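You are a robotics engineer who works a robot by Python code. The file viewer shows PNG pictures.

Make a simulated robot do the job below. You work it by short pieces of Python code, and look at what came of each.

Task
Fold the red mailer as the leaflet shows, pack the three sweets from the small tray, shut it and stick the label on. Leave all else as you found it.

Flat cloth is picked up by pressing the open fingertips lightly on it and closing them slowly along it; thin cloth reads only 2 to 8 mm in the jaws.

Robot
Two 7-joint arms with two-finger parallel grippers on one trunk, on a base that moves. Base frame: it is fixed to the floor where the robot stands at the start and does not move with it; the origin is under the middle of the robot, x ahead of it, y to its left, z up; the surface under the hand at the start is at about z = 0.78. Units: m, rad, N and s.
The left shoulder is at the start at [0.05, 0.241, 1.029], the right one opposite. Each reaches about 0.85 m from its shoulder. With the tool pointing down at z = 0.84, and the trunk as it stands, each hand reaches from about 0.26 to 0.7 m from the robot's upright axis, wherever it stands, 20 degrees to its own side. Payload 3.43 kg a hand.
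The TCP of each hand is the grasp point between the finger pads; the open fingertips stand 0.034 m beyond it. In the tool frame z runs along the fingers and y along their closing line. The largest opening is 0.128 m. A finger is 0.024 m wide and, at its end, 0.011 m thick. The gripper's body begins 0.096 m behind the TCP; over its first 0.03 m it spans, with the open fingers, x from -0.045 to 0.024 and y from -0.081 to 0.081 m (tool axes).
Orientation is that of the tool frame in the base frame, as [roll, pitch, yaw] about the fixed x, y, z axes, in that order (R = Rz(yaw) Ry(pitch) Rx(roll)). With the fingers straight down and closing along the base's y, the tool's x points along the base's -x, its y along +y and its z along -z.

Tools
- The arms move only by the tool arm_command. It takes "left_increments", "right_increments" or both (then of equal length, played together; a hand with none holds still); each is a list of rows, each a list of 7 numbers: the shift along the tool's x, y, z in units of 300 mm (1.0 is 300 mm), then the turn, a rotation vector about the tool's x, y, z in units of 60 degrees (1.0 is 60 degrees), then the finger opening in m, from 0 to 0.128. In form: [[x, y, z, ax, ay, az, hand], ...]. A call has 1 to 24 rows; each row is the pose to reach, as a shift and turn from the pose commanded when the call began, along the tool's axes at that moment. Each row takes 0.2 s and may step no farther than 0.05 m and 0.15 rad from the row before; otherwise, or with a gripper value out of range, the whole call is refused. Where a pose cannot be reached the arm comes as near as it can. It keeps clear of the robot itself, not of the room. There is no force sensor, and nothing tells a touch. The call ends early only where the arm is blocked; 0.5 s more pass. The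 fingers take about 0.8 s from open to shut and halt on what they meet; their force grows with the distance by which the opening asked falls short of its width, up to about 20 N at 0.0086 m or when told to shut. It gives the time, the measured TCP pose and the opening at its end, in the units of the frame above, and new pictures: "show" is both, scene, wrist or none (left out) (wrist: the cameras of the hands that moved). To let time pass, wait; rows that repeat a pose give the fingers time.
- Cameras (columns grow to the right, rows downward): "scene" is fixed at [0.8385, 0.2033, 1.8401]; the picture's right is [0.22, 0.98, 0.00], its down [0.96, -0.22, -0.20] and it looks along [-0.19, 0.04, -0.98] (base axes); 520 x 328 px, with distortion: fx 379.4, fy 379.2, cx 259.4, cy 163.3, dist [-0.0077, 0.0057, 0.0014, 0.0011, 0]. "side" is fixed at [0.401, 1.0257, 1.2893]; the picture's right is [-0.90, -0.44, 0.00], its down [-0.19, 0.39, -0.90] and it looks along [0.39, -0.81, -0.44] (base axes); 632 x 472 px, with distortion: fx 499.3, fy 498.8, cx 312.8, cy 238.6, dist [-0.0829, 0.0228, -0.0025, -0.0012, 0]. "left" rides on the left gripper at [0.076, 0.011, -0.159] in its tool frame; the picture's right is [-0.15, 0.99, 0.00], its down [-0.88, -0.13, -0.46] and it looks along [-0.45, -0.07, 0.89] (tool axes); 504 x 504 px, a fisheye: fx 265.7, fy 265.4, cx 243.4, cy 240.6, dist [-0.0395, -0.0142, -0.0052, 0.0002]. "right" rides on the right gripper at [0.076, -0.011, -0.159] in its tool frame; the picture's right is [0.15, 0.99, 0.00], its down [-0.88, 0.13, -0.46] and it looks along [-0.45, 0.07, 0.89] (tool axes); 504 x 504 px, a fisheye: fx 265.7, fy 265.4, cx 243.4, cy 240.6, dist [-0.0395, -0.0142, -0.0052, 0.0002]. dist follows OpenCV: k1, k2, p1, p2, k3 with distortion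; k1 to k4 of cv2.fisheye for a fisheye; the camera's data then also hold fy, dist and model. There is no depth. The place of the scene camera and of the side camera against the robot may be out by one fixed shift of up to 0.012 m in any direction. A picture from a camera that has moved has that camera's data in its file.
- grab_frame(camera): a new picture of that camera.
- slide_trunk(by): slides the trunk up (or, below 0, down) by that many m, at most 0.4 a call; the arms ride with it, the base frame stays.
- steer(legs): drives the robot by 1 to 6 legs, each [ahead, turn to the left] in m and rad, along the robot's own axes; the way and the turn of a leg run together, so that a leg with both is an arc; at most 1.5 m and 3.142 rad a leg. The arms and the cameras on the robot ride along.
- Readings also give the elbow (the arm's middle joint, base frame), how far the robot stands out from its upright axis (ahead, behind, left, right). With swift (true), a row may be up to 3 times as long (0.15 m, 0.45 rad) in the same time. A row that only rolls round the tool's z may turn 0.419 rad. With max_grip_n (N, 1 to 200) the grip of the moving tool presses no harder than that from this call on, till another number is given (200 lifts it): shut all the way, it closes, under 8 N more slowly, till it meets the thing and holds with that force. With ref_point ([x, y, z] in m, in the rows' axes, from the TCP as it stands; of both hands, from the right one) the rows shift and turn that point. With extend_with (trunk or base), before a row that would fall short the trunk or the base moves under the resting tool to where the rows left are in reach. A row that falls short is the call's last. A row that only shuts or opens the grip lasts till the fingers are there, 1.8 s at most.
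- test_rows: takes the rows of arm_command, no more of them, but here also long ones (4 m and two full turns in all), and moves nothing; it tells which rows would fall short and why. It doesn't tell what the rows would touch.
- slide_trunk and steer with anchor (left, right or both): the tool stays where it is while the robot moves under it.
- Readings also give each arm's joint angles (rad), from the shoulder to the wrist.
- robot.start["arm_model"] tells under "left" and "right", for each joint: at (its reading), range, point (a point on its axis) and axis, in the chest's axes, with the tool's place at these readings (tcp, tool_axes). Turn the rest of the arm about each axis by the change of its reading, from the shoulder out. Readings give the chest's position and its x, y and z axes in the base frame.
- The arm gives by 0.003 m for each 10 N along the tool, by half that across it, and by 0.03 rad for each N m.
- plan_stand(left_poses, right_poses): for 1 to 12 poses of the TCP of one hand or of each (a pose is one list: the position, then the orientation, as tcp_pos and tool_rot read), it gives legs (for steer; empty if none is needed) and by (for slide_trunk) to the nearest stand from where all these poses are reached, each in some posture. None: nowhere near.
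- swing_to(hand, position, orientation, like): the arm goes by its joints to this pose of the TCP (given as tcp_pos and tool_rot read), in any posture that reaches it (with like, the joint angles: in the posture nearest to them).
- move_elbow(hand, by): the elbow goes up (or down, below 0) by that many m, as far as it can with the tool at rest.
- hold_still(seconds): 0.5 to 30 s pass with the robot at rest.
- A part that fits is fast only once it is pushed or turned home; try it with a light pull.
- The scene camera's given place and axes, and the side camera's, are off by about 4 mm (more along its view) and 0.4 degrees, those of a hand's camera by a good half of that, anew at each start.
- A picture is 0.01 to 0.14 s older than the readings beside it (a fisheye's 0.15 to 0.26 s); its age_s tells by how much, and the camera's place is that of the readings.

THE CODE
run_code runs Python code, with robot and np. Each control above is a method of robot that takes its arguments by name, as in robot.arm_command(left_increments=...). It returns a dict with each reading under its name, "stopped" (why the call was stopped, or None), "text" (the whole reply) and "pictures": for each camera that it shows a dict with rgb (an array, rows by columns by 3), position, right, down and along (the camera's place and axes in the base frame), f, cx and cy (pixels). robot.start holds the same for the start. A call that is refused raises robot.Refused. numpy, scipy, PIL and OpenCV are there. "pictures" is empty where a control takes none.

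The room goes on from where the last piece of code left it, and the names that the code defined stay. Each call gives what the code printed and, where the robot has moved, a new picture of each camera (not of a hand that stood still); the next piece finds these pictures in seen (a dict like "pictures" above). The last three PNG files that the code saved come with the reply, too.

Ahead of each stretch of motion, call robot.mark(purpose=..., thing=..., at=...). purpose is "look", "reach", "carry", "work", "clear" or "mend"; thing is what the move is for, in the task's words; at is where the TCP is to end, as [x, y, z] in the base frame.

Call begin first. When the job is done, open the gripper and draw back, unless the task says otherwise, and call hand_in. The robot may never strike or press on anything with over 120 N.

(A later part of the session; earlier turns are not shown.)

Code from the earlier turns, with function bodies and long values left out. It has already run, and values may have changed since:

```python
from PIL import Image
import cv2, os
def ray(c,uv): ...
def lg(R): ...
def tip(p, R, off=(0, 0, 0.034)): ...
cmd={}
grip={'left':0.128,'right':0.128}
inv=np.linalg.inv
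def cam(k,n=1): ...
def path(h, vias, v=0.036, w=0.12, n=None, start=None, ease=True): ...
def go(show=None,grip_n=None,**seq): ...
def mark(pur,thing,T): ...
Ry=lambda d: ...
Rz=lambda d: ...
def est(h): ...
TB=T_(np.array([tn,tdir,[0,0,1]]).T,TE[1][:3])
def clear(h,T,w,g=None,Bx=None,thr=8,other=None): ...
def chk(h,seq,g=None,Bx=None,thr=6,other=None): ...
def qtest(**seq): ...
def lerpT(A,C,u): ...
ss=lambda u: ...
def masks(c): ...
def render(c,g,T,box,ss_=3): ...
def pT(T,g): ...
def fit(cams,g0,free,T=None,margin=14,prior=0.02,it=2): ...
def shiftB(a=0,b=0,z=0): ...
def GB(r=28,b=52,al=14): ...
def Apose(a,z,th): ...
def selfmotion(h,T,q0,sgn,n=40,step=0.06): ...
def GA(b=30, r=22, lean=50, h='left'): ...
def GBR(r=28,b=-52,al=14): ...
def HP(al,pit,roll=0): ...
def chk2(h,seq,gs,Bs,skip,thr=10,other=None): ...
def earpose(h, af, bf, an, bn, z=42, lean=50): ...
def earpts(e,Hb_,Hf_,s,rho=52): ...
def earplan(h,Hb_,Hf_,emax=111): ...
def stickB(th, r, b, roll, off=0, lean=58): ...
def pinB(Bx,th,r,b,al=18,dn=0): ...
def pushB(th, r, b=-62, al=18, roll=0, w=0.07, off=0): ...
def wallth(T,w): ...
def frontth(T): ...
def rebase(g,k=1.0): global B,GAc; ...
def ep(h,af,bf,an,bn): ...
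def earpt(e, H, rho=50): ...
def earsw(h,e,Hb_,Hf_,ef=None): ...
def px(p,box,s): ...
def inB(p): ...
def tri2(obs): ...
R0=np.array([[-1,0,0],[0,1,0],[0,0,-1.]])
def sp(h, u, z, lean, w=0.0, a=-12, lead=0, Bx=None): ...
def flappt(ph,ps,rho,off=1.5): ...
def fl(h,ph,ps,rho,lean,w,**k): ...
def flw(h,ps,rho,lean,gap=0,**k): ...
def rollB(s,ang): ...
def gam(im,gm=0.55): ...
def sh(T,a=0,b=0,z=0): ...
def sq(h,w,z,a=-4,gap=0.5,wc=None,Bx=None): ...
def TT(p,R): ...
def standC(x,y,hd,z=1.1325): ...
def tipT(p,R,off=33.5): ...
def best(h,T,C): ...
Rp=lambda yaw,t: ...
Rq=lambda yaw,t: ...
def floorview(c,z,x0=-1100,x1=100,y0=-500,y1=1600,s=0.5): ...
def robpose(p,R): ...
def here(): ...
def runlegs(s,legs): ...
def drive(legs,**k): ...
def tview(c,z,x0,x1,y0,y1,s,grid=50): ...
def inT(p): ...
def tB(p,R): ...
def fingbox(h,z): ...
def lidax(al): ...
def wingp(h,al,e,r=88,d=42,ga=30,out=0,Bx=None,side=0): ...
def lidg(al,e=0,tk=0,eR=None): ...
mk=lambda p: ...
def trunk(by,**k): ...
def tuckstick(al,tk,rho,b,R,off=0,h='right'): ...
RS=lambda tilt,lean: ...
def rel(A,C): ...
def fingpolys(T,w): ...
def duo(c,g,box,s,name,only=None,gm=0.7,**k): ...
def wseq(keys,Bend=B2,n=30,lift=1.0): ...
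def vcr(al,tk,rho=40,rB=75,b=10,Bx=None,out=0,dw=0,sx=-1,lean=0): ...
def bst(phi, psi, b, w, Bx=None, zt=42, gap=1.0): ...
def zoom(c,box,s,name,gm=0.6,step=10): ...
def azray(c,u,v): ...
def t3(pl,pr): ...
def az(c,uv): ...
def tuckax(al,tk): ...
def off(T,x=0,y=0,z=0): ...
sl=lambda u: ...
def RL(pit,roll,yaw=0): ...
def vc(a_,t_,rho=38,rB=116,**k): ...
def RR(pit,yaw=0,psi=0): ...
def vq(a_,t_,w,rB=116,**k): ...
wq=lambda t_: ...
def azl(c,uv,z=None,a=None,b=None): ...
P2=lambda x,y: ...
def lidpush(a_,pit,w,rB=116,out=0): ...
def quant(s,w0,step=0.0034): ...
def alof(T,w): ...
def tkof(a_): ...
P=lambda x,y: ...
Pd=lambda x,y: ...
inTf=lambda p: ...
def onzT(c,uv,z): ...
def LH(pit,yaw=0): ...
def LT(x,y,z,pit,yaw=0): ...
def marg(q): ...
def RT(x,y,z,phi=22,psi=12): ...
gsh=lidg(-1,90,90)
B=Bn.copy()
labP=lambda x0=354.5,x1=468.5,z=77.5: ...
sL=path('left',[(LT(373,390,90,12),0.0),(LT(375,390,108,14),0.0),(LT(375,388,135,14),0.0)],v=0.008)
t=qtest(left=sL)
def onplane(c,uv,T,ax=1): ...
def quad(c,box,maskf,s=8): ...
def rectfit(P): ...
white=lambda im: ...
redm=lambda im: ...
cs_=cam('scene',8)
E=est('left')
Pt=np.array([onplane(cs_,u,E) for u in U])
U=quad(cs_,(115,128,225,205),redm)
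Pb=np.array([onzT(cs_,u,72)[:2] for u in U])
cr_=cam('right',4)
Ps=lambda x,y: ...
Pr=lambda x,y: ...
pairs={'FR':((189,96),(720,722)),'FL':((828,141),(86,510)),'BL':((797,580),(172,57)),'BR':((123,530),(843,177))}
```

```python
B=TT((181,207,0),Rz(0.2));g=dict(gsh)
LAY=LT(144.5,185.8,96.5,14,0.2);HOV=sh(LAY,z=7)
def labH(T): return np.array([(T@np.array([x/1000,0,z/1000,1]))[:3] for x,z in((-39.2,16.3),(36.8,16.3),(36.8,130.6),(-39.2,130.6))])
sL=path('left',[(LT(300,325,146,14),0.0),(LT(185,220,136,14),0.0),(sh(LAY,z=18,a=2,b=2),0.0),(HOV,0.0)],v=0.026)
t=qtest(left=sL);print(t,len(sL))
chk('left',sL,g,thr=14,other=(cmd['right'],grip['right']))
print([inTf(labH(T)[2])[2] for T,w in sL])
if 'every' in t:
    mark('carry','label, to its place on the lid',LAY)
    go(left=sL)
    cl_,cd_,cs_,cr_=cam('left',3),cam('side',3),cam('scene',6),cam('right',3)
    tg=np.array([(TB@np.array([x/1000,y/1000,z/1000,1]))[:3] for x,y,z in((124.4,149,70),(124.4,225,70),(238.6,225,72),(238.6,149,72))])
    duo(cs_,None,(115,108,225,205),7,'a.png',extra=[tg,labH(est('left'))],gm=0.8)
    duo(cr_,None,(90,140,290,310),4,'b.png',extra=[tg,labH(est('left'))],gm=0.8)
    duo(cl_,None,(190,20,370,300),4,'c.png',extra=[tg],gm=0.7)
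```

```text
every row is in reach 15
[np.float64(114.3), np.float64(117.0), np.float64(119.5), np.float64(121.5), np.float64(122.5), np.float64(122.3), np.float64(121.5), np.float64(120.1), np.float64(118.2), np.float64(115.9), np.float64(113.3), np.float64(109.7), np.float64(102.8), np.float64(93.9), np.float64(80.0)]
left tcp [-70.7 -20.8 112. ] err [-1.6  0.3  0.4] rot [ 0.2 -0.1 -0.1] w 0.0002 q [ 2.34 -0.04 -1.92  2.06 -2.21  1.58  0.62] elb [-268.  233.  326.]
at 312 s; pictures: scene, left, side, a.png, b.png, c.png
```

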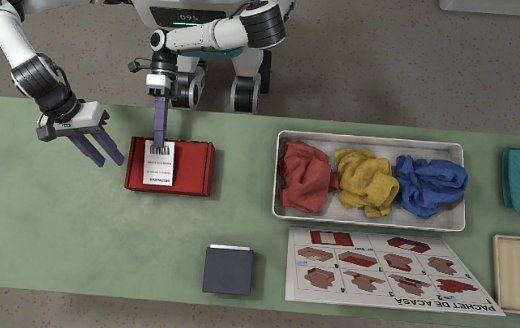

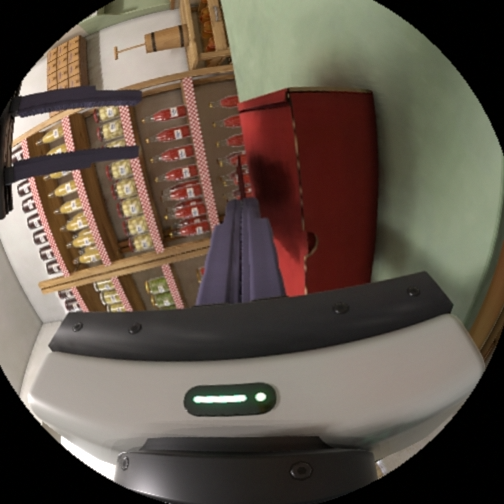

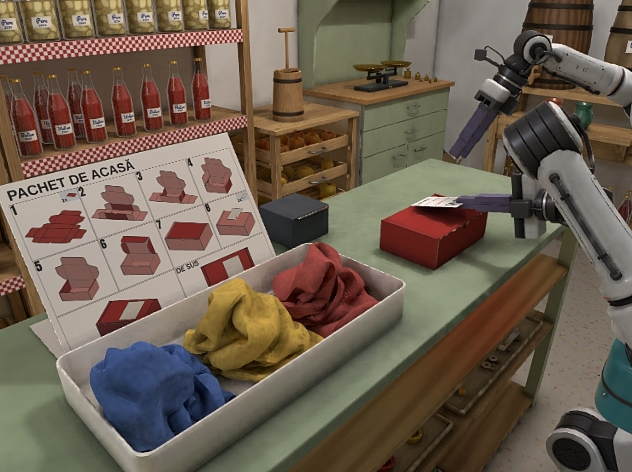

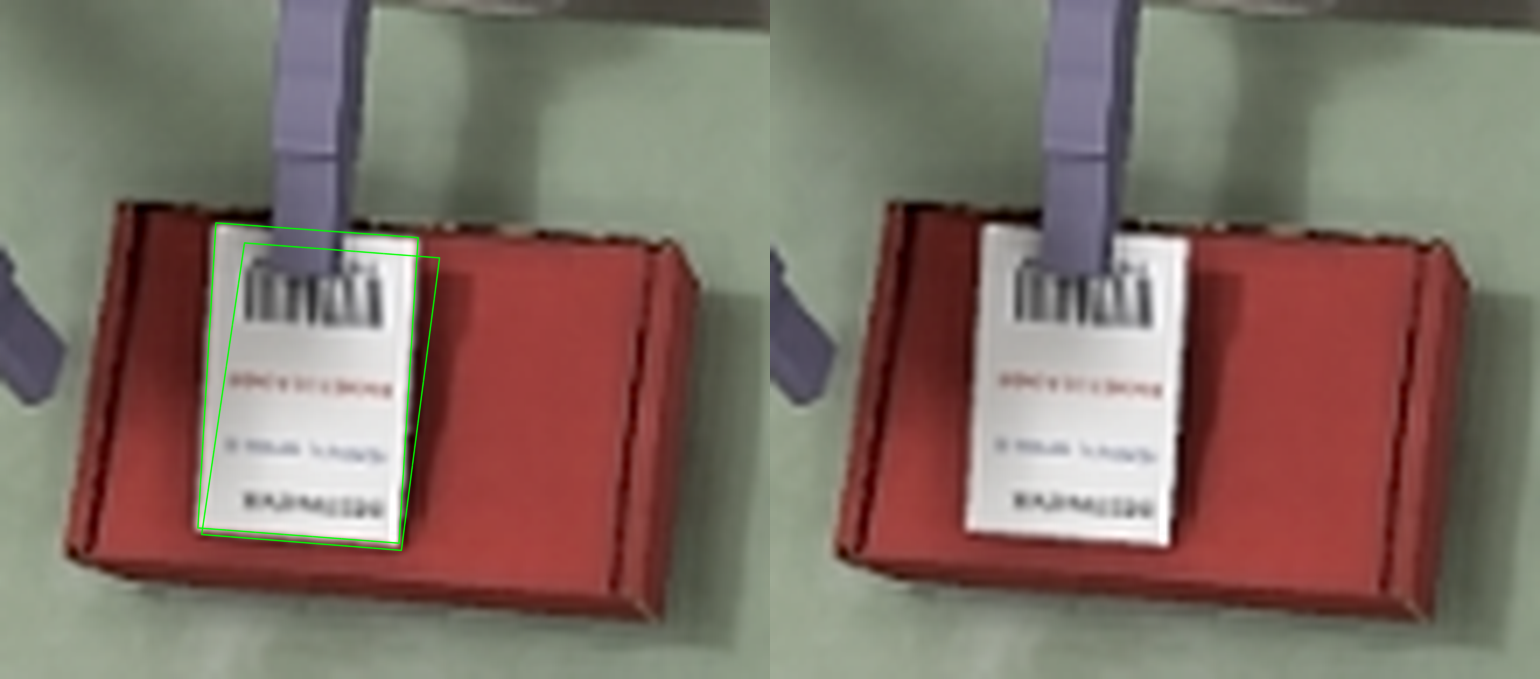

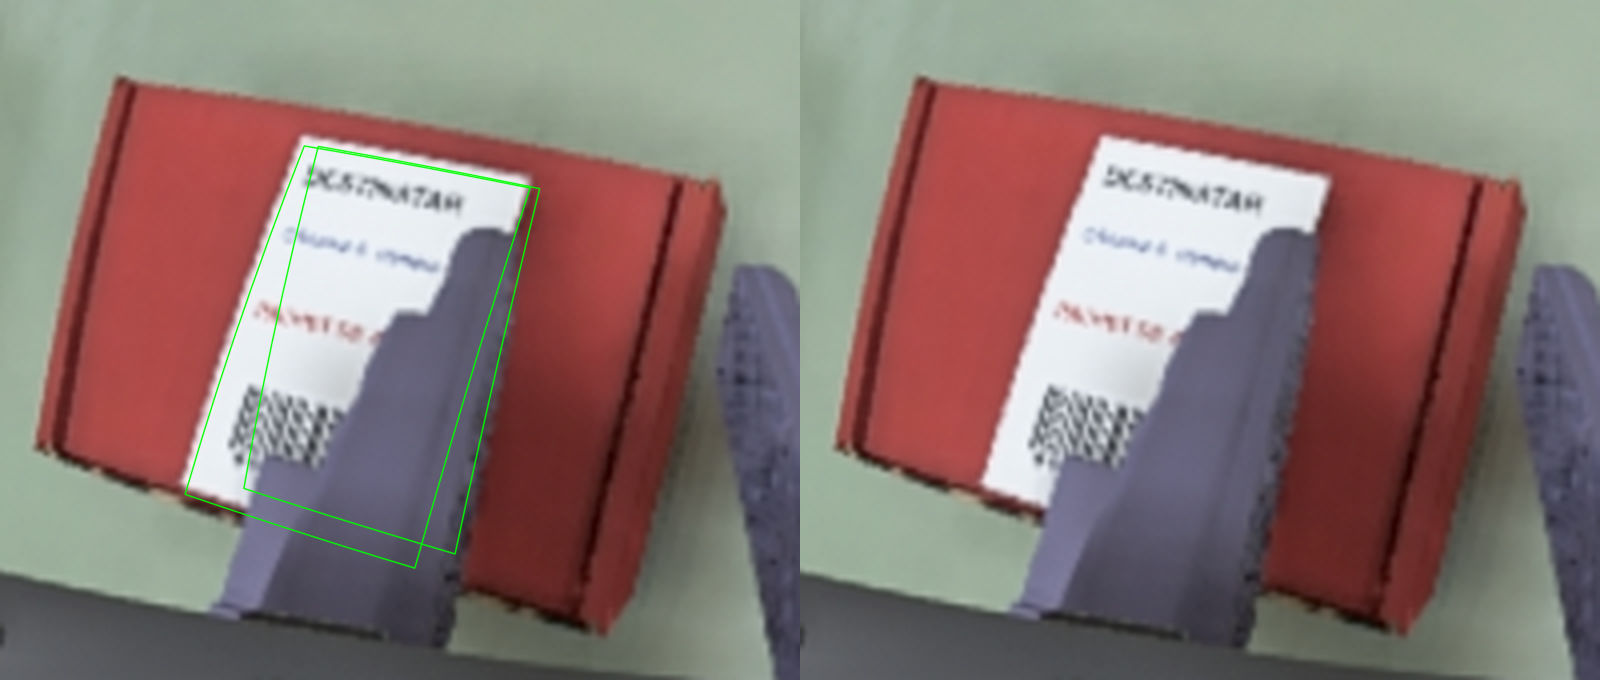

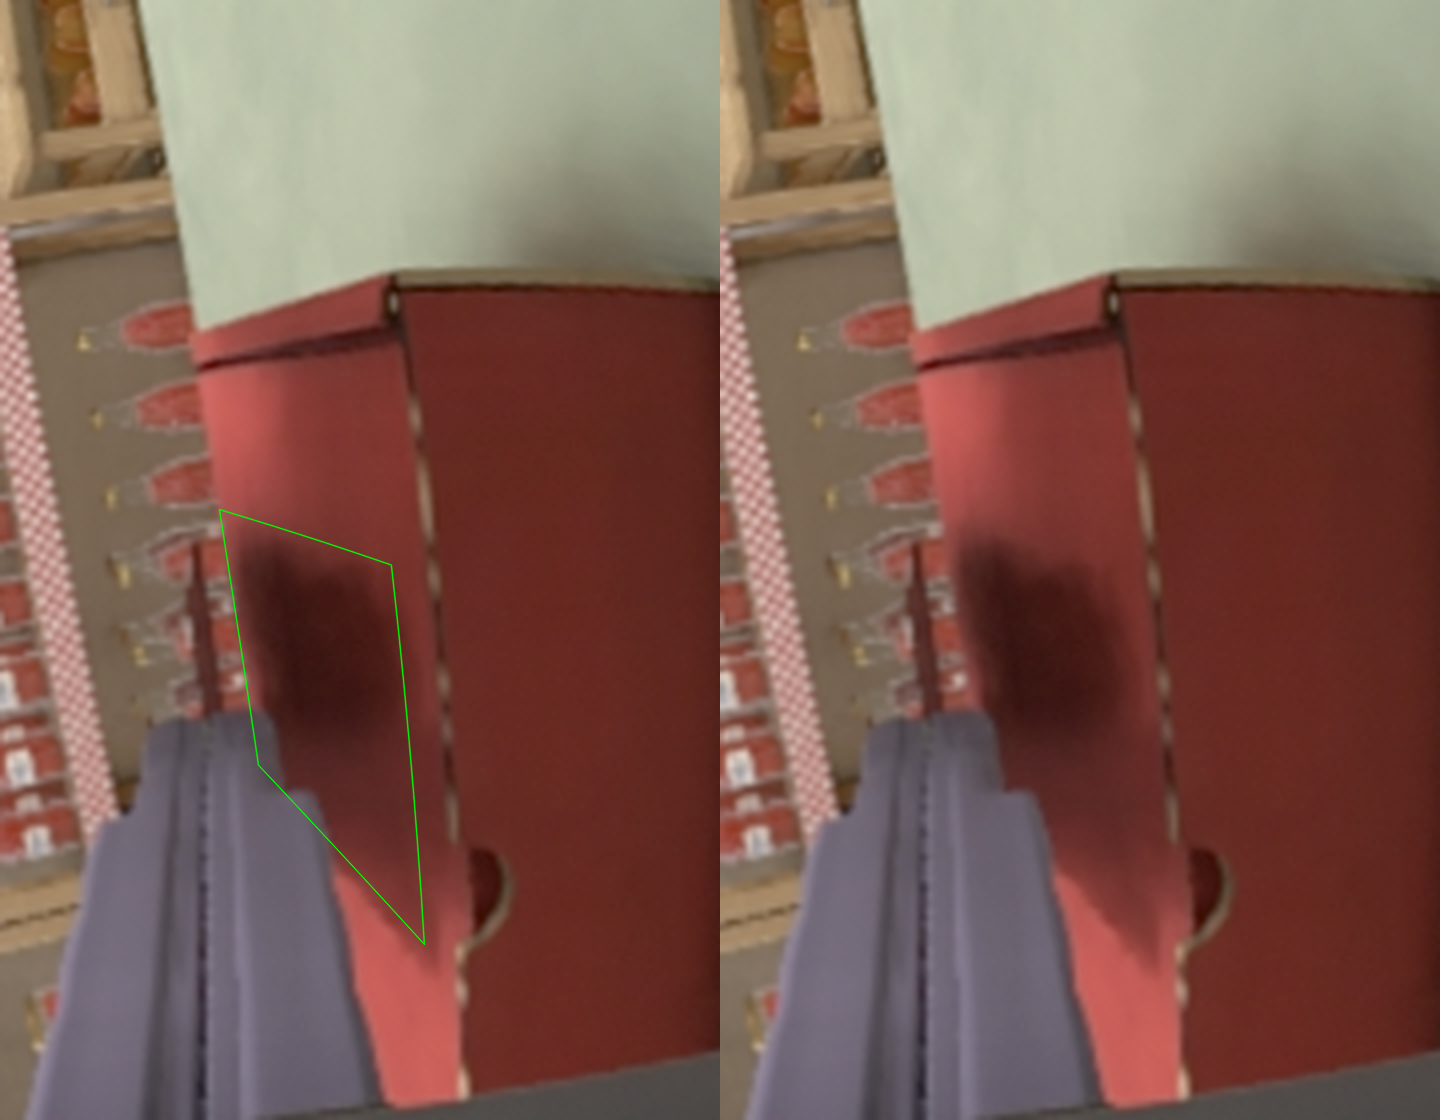

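```python
LAY=sh(LAY,z=-0.5,a=-0.3)
def lowpad(x,z,pit,w,s=17.2):
    # pose whose lower pad, s mm from the tip, lies at table point (x,185.8,z)
    R=LH(pit,0.2);return (TB@tip((x,185.8,z),R,(0,w/2,0.0335-s/1000)),w)
e0=inTf((LAY@np.array([0,0,0.0163,1]))[:3]);print(e0)
OPN=lowpad(e0[0]-1.9,e0[2]-9,20,0.018)
print([(c[0],c[1],float(c[2])) for c in clear('left',*OPN,g,None,12)])
s1=[(sh(LAY,z=z_),0.0) for z_ in(4.5,2,0.5,0)]
s2=[(LAY,0.018),(LAY,0.018)]+path('left',[OPN],n=3,start=(LAY,0.018))
t=qtest(left=s1+s2);print(t)
if 'every' in t:
    go(left=s1+s2)
    cl_,cd_,cs_,cr_=cam('left',3),cam('side',3),cam('scene',6),cam('right',3)
    duo(cs_,None,(115,108,225,205),7,'a.png',extra=[tg],gm=0.8)
    duo(cd_,None,(370,170,510,280),6,'b.png',extra=[tg],gm=0.8)
    duo(cl_,None,(170,70,350,300),4,'c.png',extra=[tg],gm=0.7)
```

```text
[127.5 185.7 100.2]
[('f+', 'front', 11.9), ('f+', 'lid', 5.2)]
every row is in reach
left tcp [-67.1 -20.4 105.6] err [0.6 0.6 0.4] rot [-0.2  0.1 -0.1] w 0.018 q [ 2.33  0.   -1.88  2.02 -2.12  1.52  0.54] elb [-265.  247.  325.]
at 314 s; pictures: scene, left, side, a.png, b.png, c.png
```

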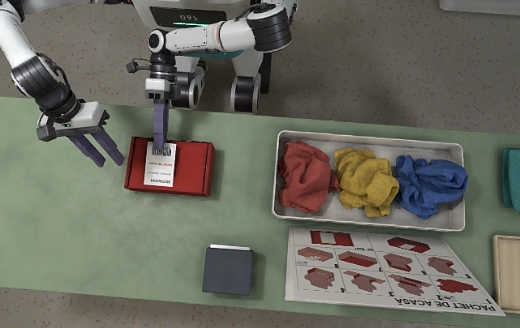

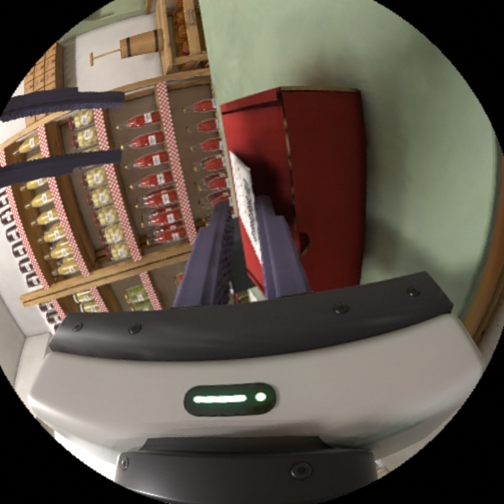

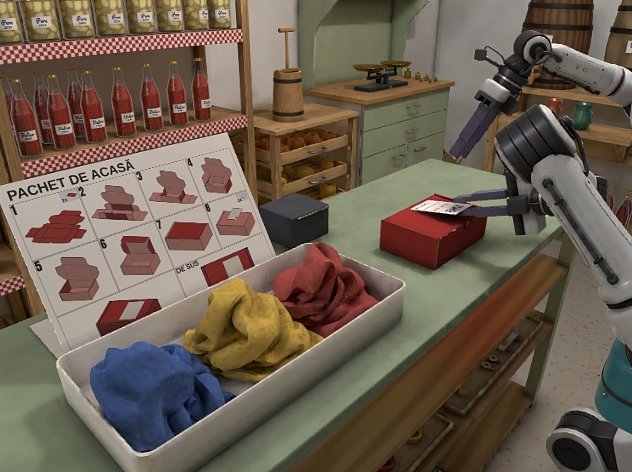

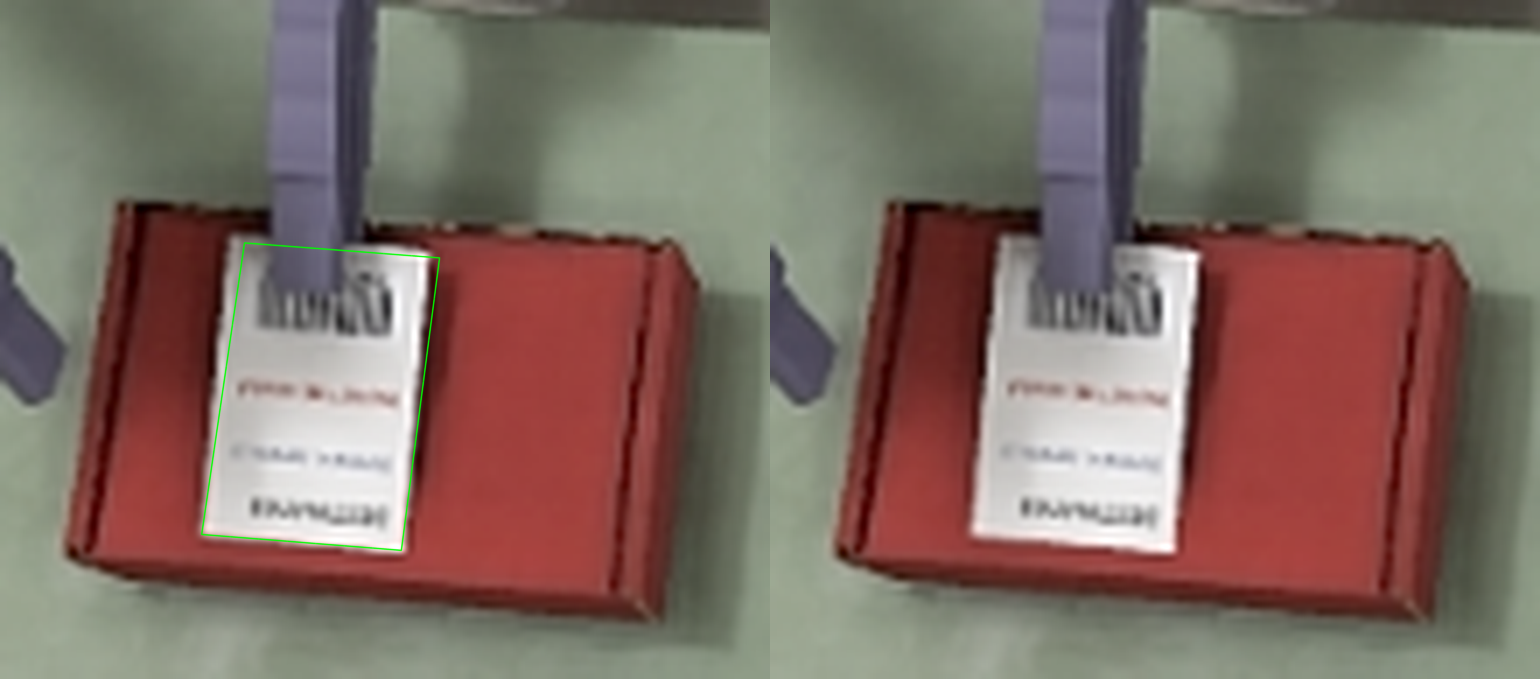

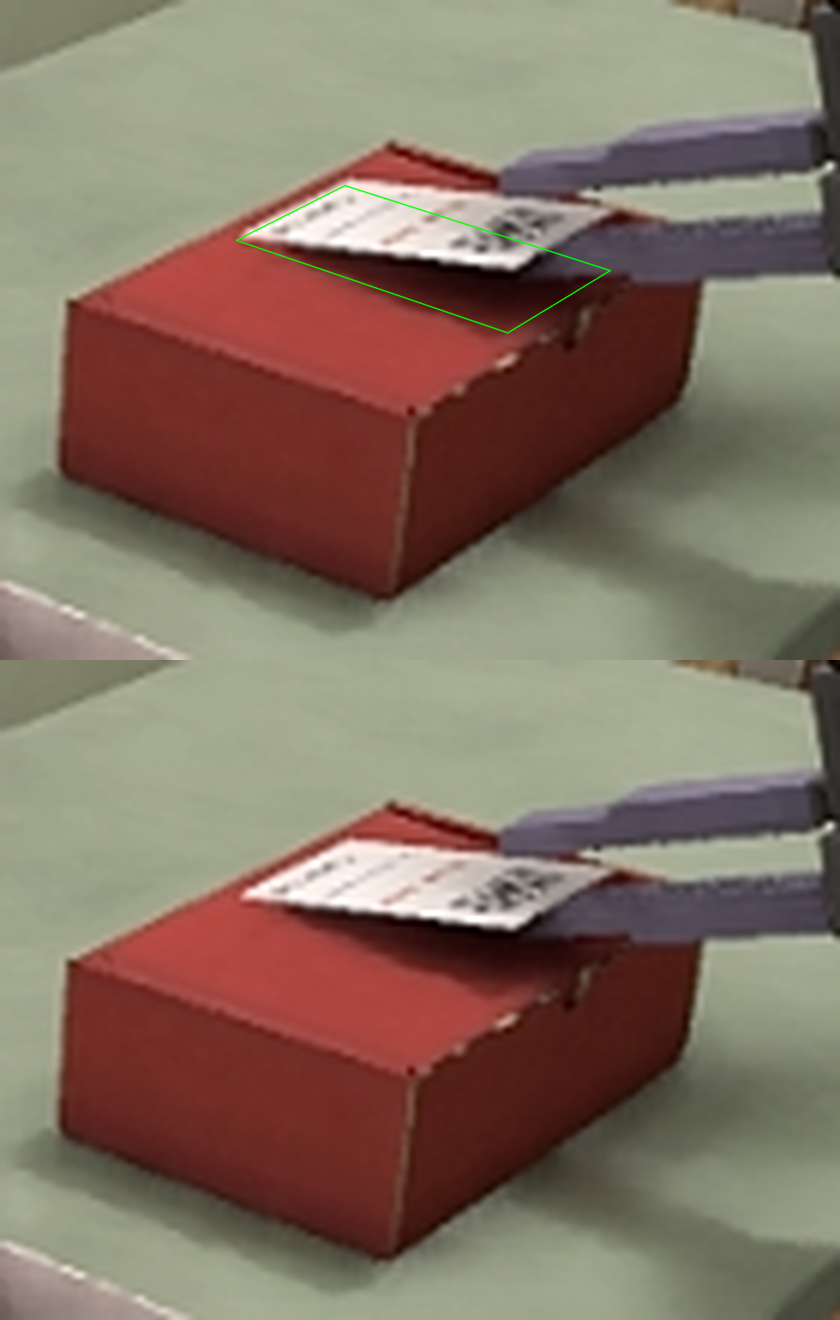

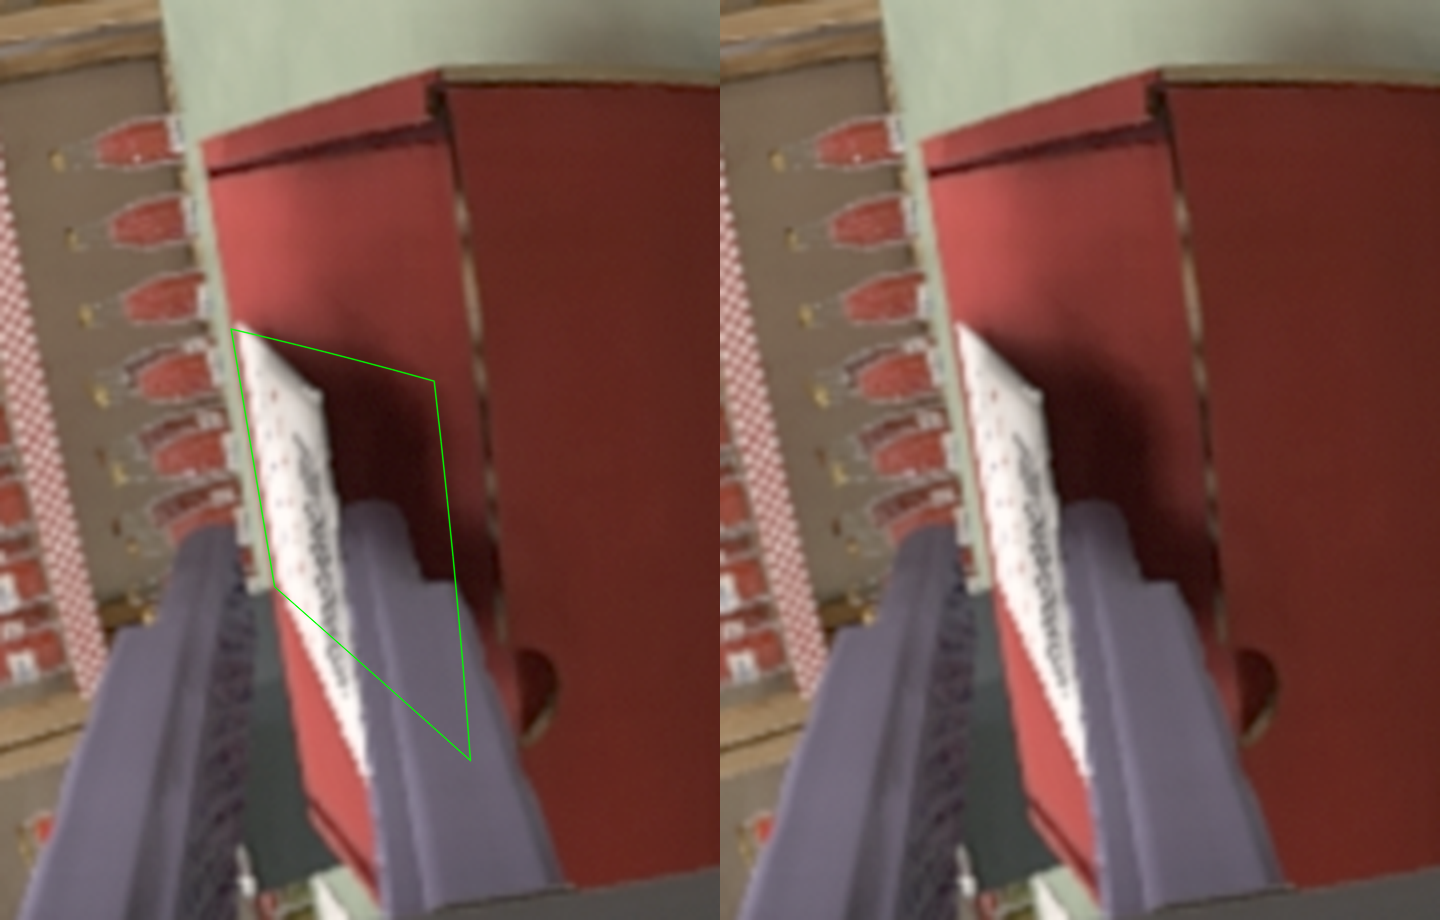

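```python
L2=cmd['left'].copy();w=grip['left']
mark('clear','label on the lid',sh(L2,a=-40))
go(left=[(sh(L2,a=-x,z=-x*0.25),w) for x in(2,5,7)])
c0=cs_;cs_,cr2=cam('scene',6),cam('right',3)
duo(cs_,None,(115,108,225,205),7,'a.png',extra=[tg],gm=0.8)
A=np.hstack([np.array(Image.fromarray(c['rgb']).crop((120,150,260,290)).resize((700,700),Image.LANCZOS)) for c in(cr_,cr2)]);Image.fromarray(A).save('b.png')
```

```text
left tcp [-74.5 -19.3 102.5] err [ 0.2  1.7 -1. ] rot [-0.1  0.1 -0.1] w 0.018 q [ 2.33 -0.   -1.88  2.04 -2.12  1.54  0.56] elb [-264.  240.  326.]
at 315 s; pictures: scene, left, side, a.png, b.png
```

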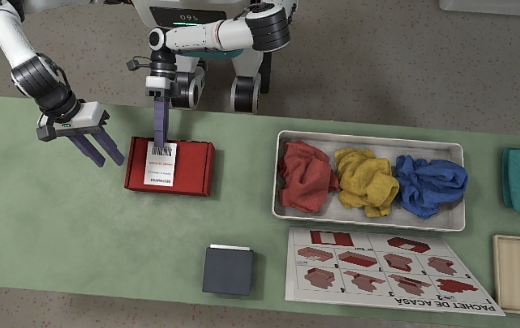

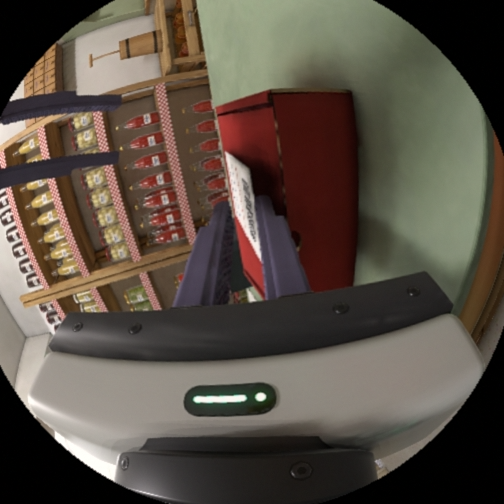

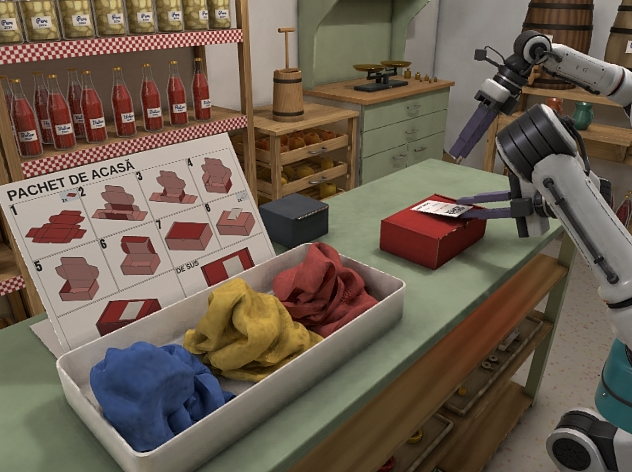

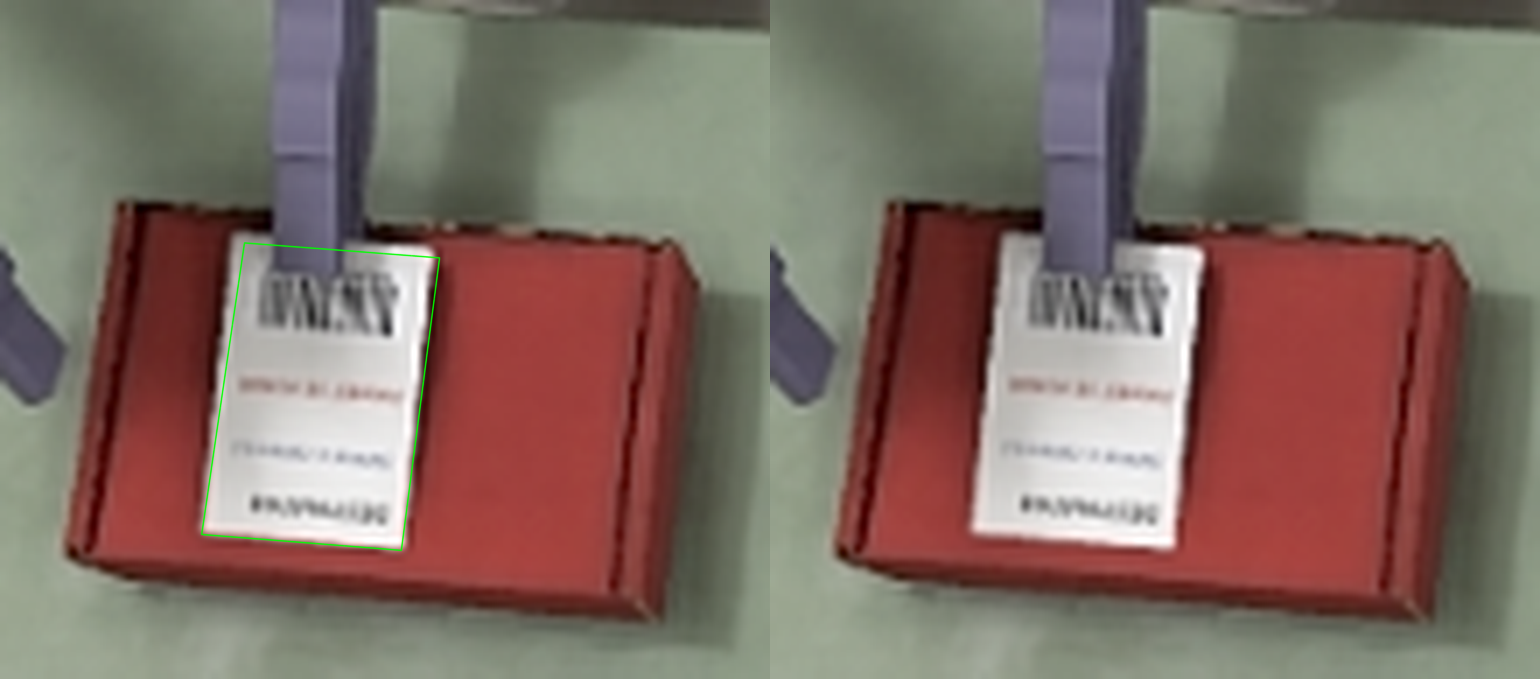

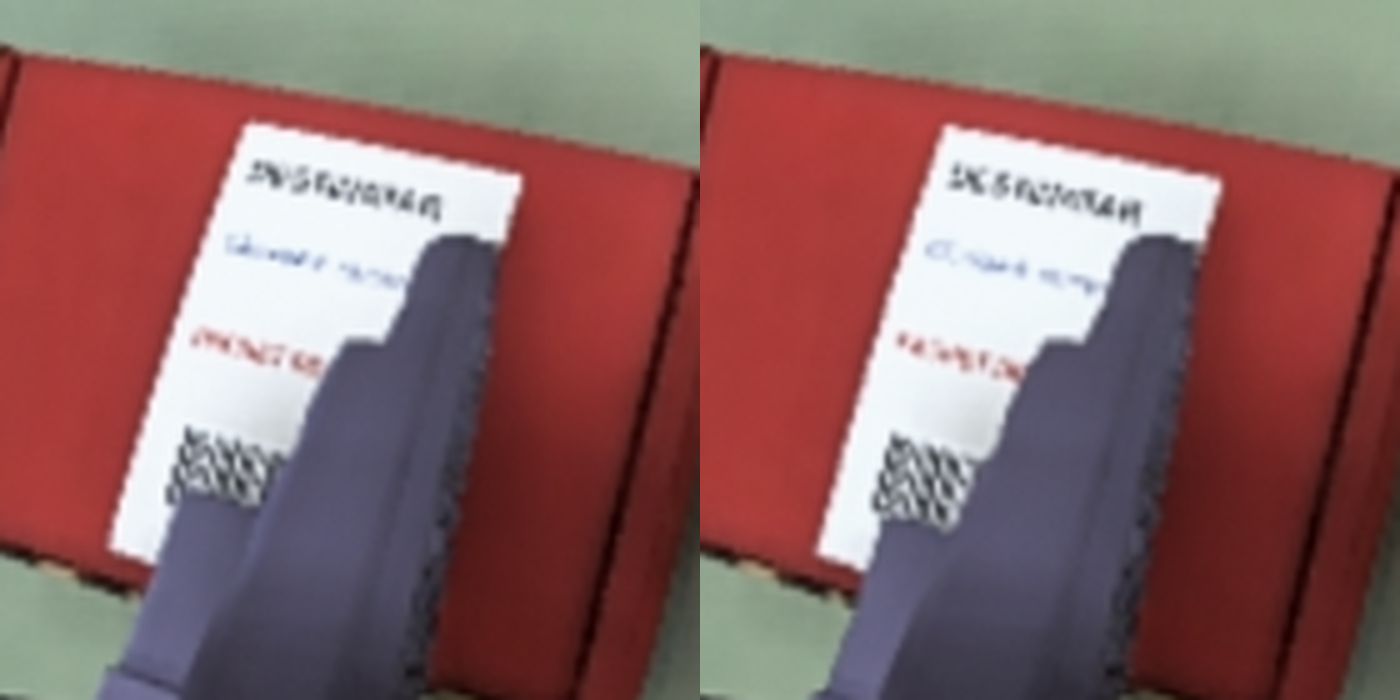

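```python
def press(a_,dz,w=0.03,phi=15,b=-20):
    R=Ry(-phi)@Rz(180)@R0;zl=72-2.5*(68-a_)/134
    return (B@tip((a_,b,zl+dz),R,(-0.011,0,0.0335)),w)
s1=[(sh(L2,a=-x,z=z_),0.018) for x,z_ in((9,-2),(12,-2.2),(15,-2.2),(18,-1.8),(21,-1),(25,1),(31,4))]
s2=path('left',[(sh(L2,a=-42,z=22,b=8),0.025),(LT(125,250,165,38),0.045),(LT(175,370,250,55),0.06)],start=s1[-1],v=0.03)
sL=s1+s2
sR=[(cmd['right'],grip['right'])]*6+path('right',[(sh(press(36,45)[0],b=-15),0.03),press(38,10)],n=len(sL)-6)
t=qtest(left=sL,right=sR);print(t,len(sL))
chk('left',sL,g,thr=4,other=sR);chk('right',sR,g,thr=8)
print(qtest(right=[press(38,10),press(38,-4),press(0,-5),press(-40,-6)],left=[sL[-1]]))
```

```text
every row is in reach 18
0 f+/lid:3.4
1 f+/lid:3.3
2 f+/lid:3.3
3 f+/lid:3.8
4 f+/front:3.8
every row is in reach
at 315 s; pictures: scene, side
```

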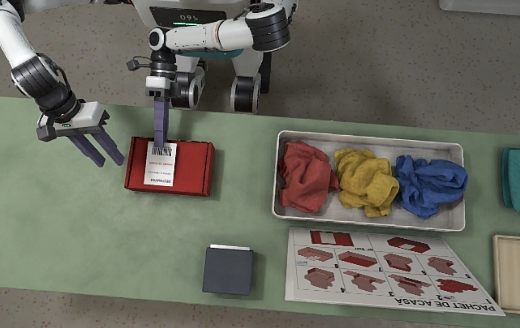

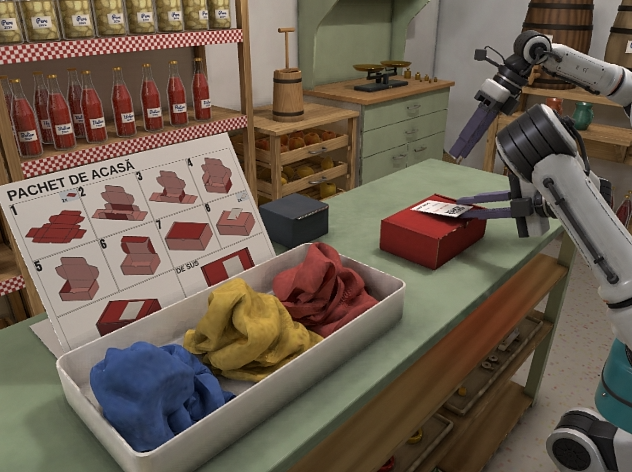

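```python
go(left=s1)
cl_,cd_,cs_,cr_=cam('left',3),cam('side',3),cam('scene',6),cam('right',3)
duo(cs_,None,(115,108,225,205),7,'a.png',extra=[tg],gm=0.8)
duo(cd_,None,(370,170,510,280),6,'b.png',extra=[tg],gm=0.8)
zoom(cl_,(170,70,350,300),4,'c.png')
```

```text
left tcp [-98.  -20.8 108.5] err [ 0.7  0.2 -0.7] rot [-0.1 -0.  -0.1] w 0.018 q [ 2.36 -0.02 -1.84  2.09 -2.07  1.57  0.59] elb [-274.  237.  336.]
at 317 s; pictures: scene, left, side, a.png, b.png, c.png
```

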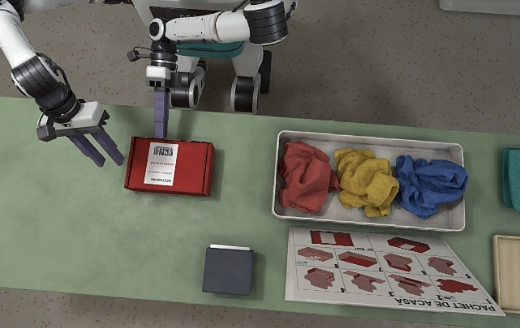

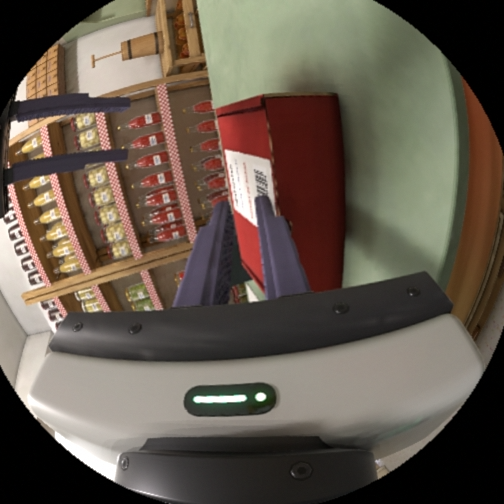

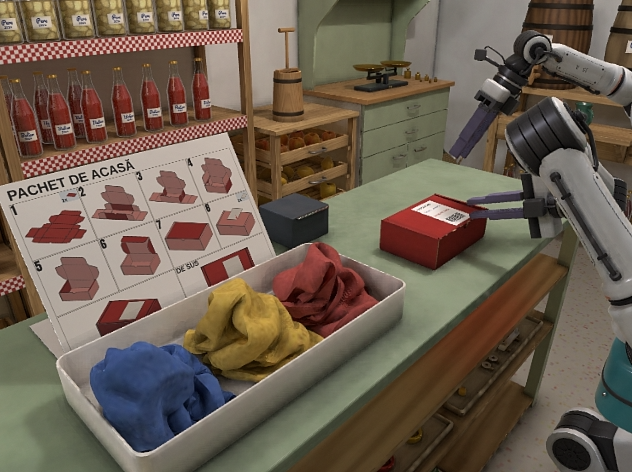

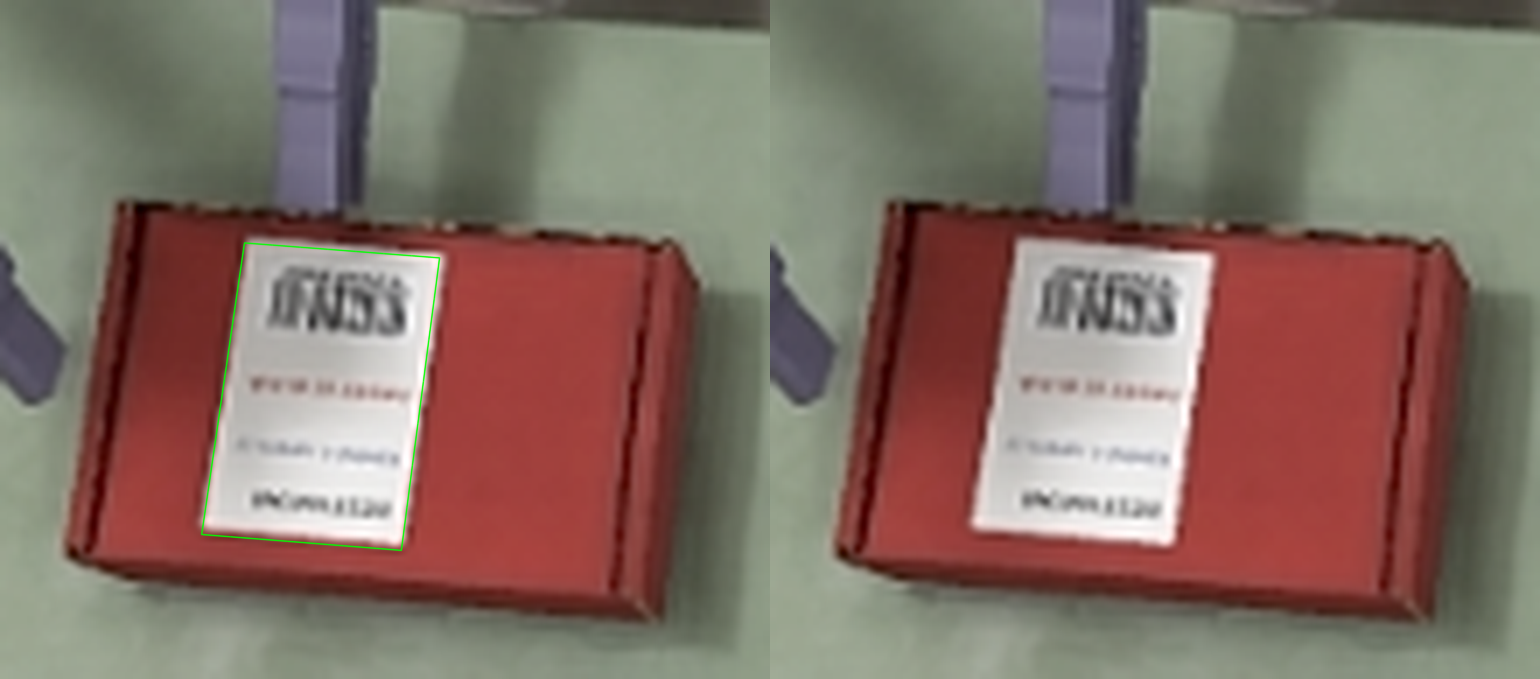

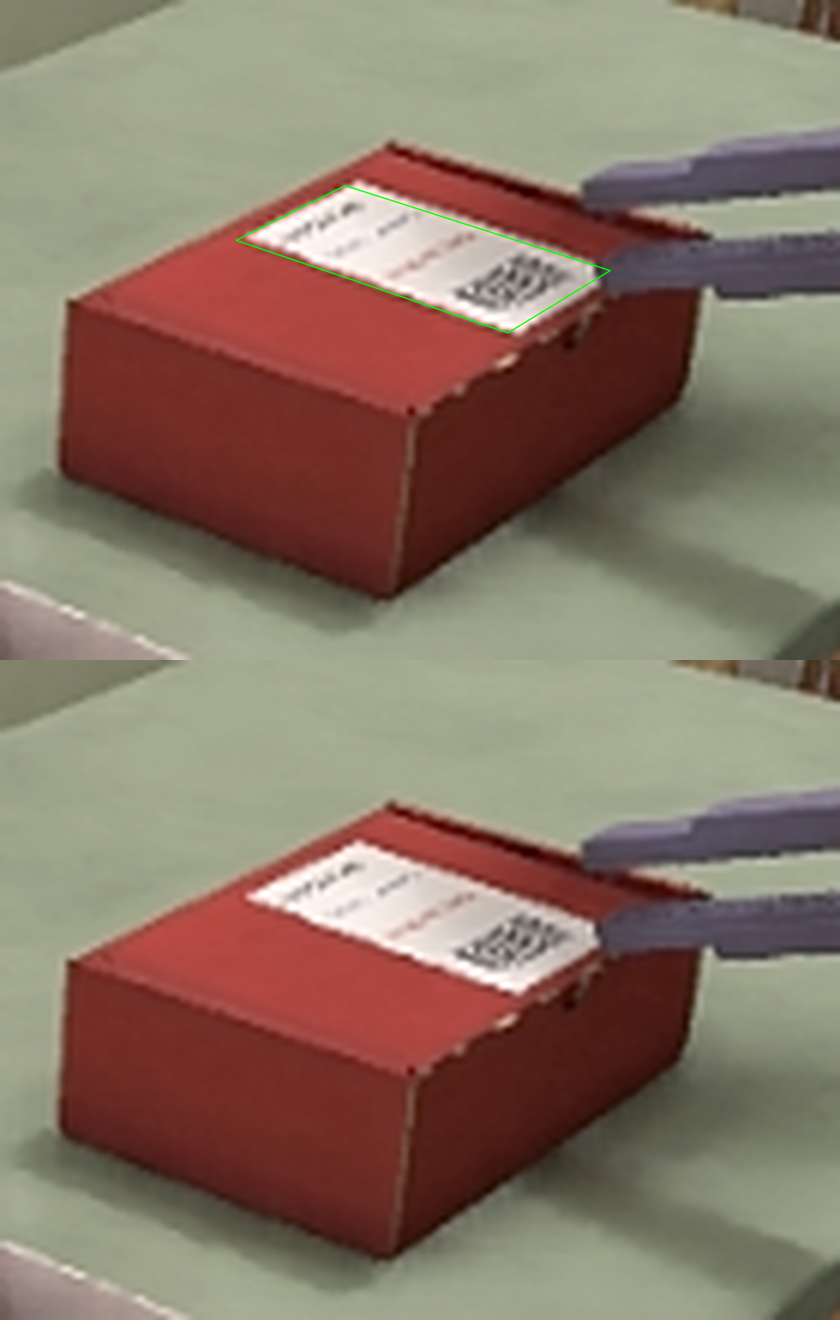

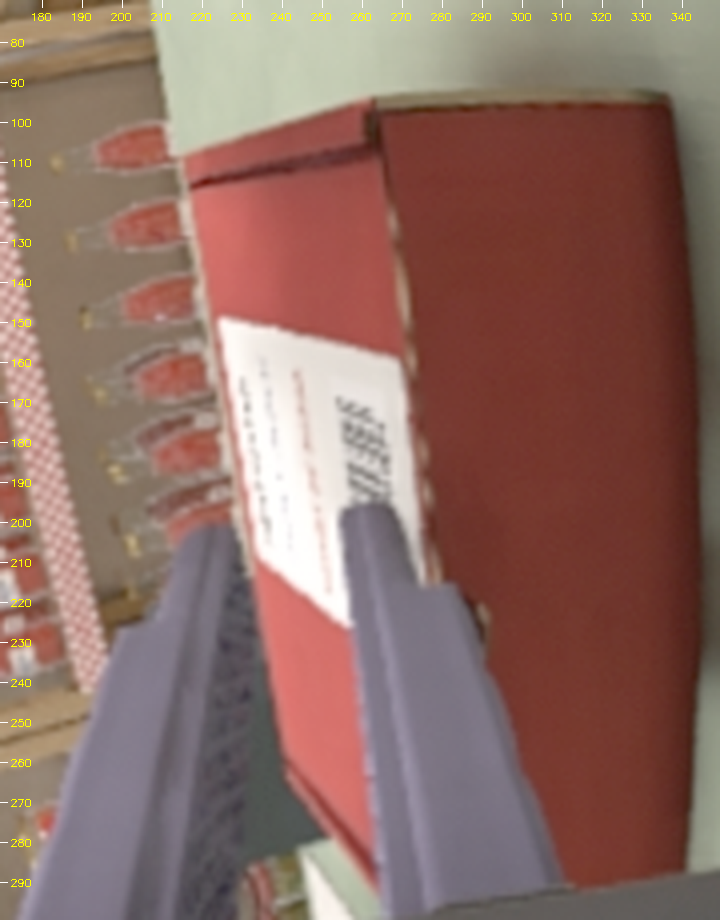

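```python
sL=s2
sR=path('right',[(sh(press(36,45)[0],b=-15),0.03),press(38,8)],n=len(sL))
sR+=[press(38,z_) for z_ in(3.5,0.5,-1.5,-3,-4,-4)]
t=qtest(left=sL,right=sR);print(t)
chk('left',sL,g,thr=4,other=sR)
if 'every' in t:
    mark('work','press the label onto the lid',sR[-1][0])
    go(left=sL,right=sR)
    cd_,cr_=cam('side',3),cam('right',3)
    duo(cd_,g,(370,150,510,280),6,'a.png',fing=('right',),gm=0.8,only=('lid',))
    zoom(cr_,(100,120,400,320),3,'b.png',gm=0.8)
    print(inB((est('right')@np.array([-.011,0,.0335,1]))[:3]))
```

```text
every row is in reach
left tcp [-24.  162.8 277.6] err [ 0.7 -0.3  0.2] rot [ 0.2 -0.3  0. ] w 0.06 q [ 2.38  0.48 -1.58  1.38 -1.41  1.69 -0.66] elb [-301.  390.  326.]
right tcp [ 40.1 -21.8 105.9] err [ 0.1 -1.8  3.3] rot [ 0.  -0.4 -0.3] w 0.03 q [ 2.16  0.09 -1.91  0.99 -1.13  1.5   0.83] elb [-234. -228.  288.]
[ 39.  -20.9  70.8]
at 321 s; pictures: scene, right, left, side, a.png, b.png
```

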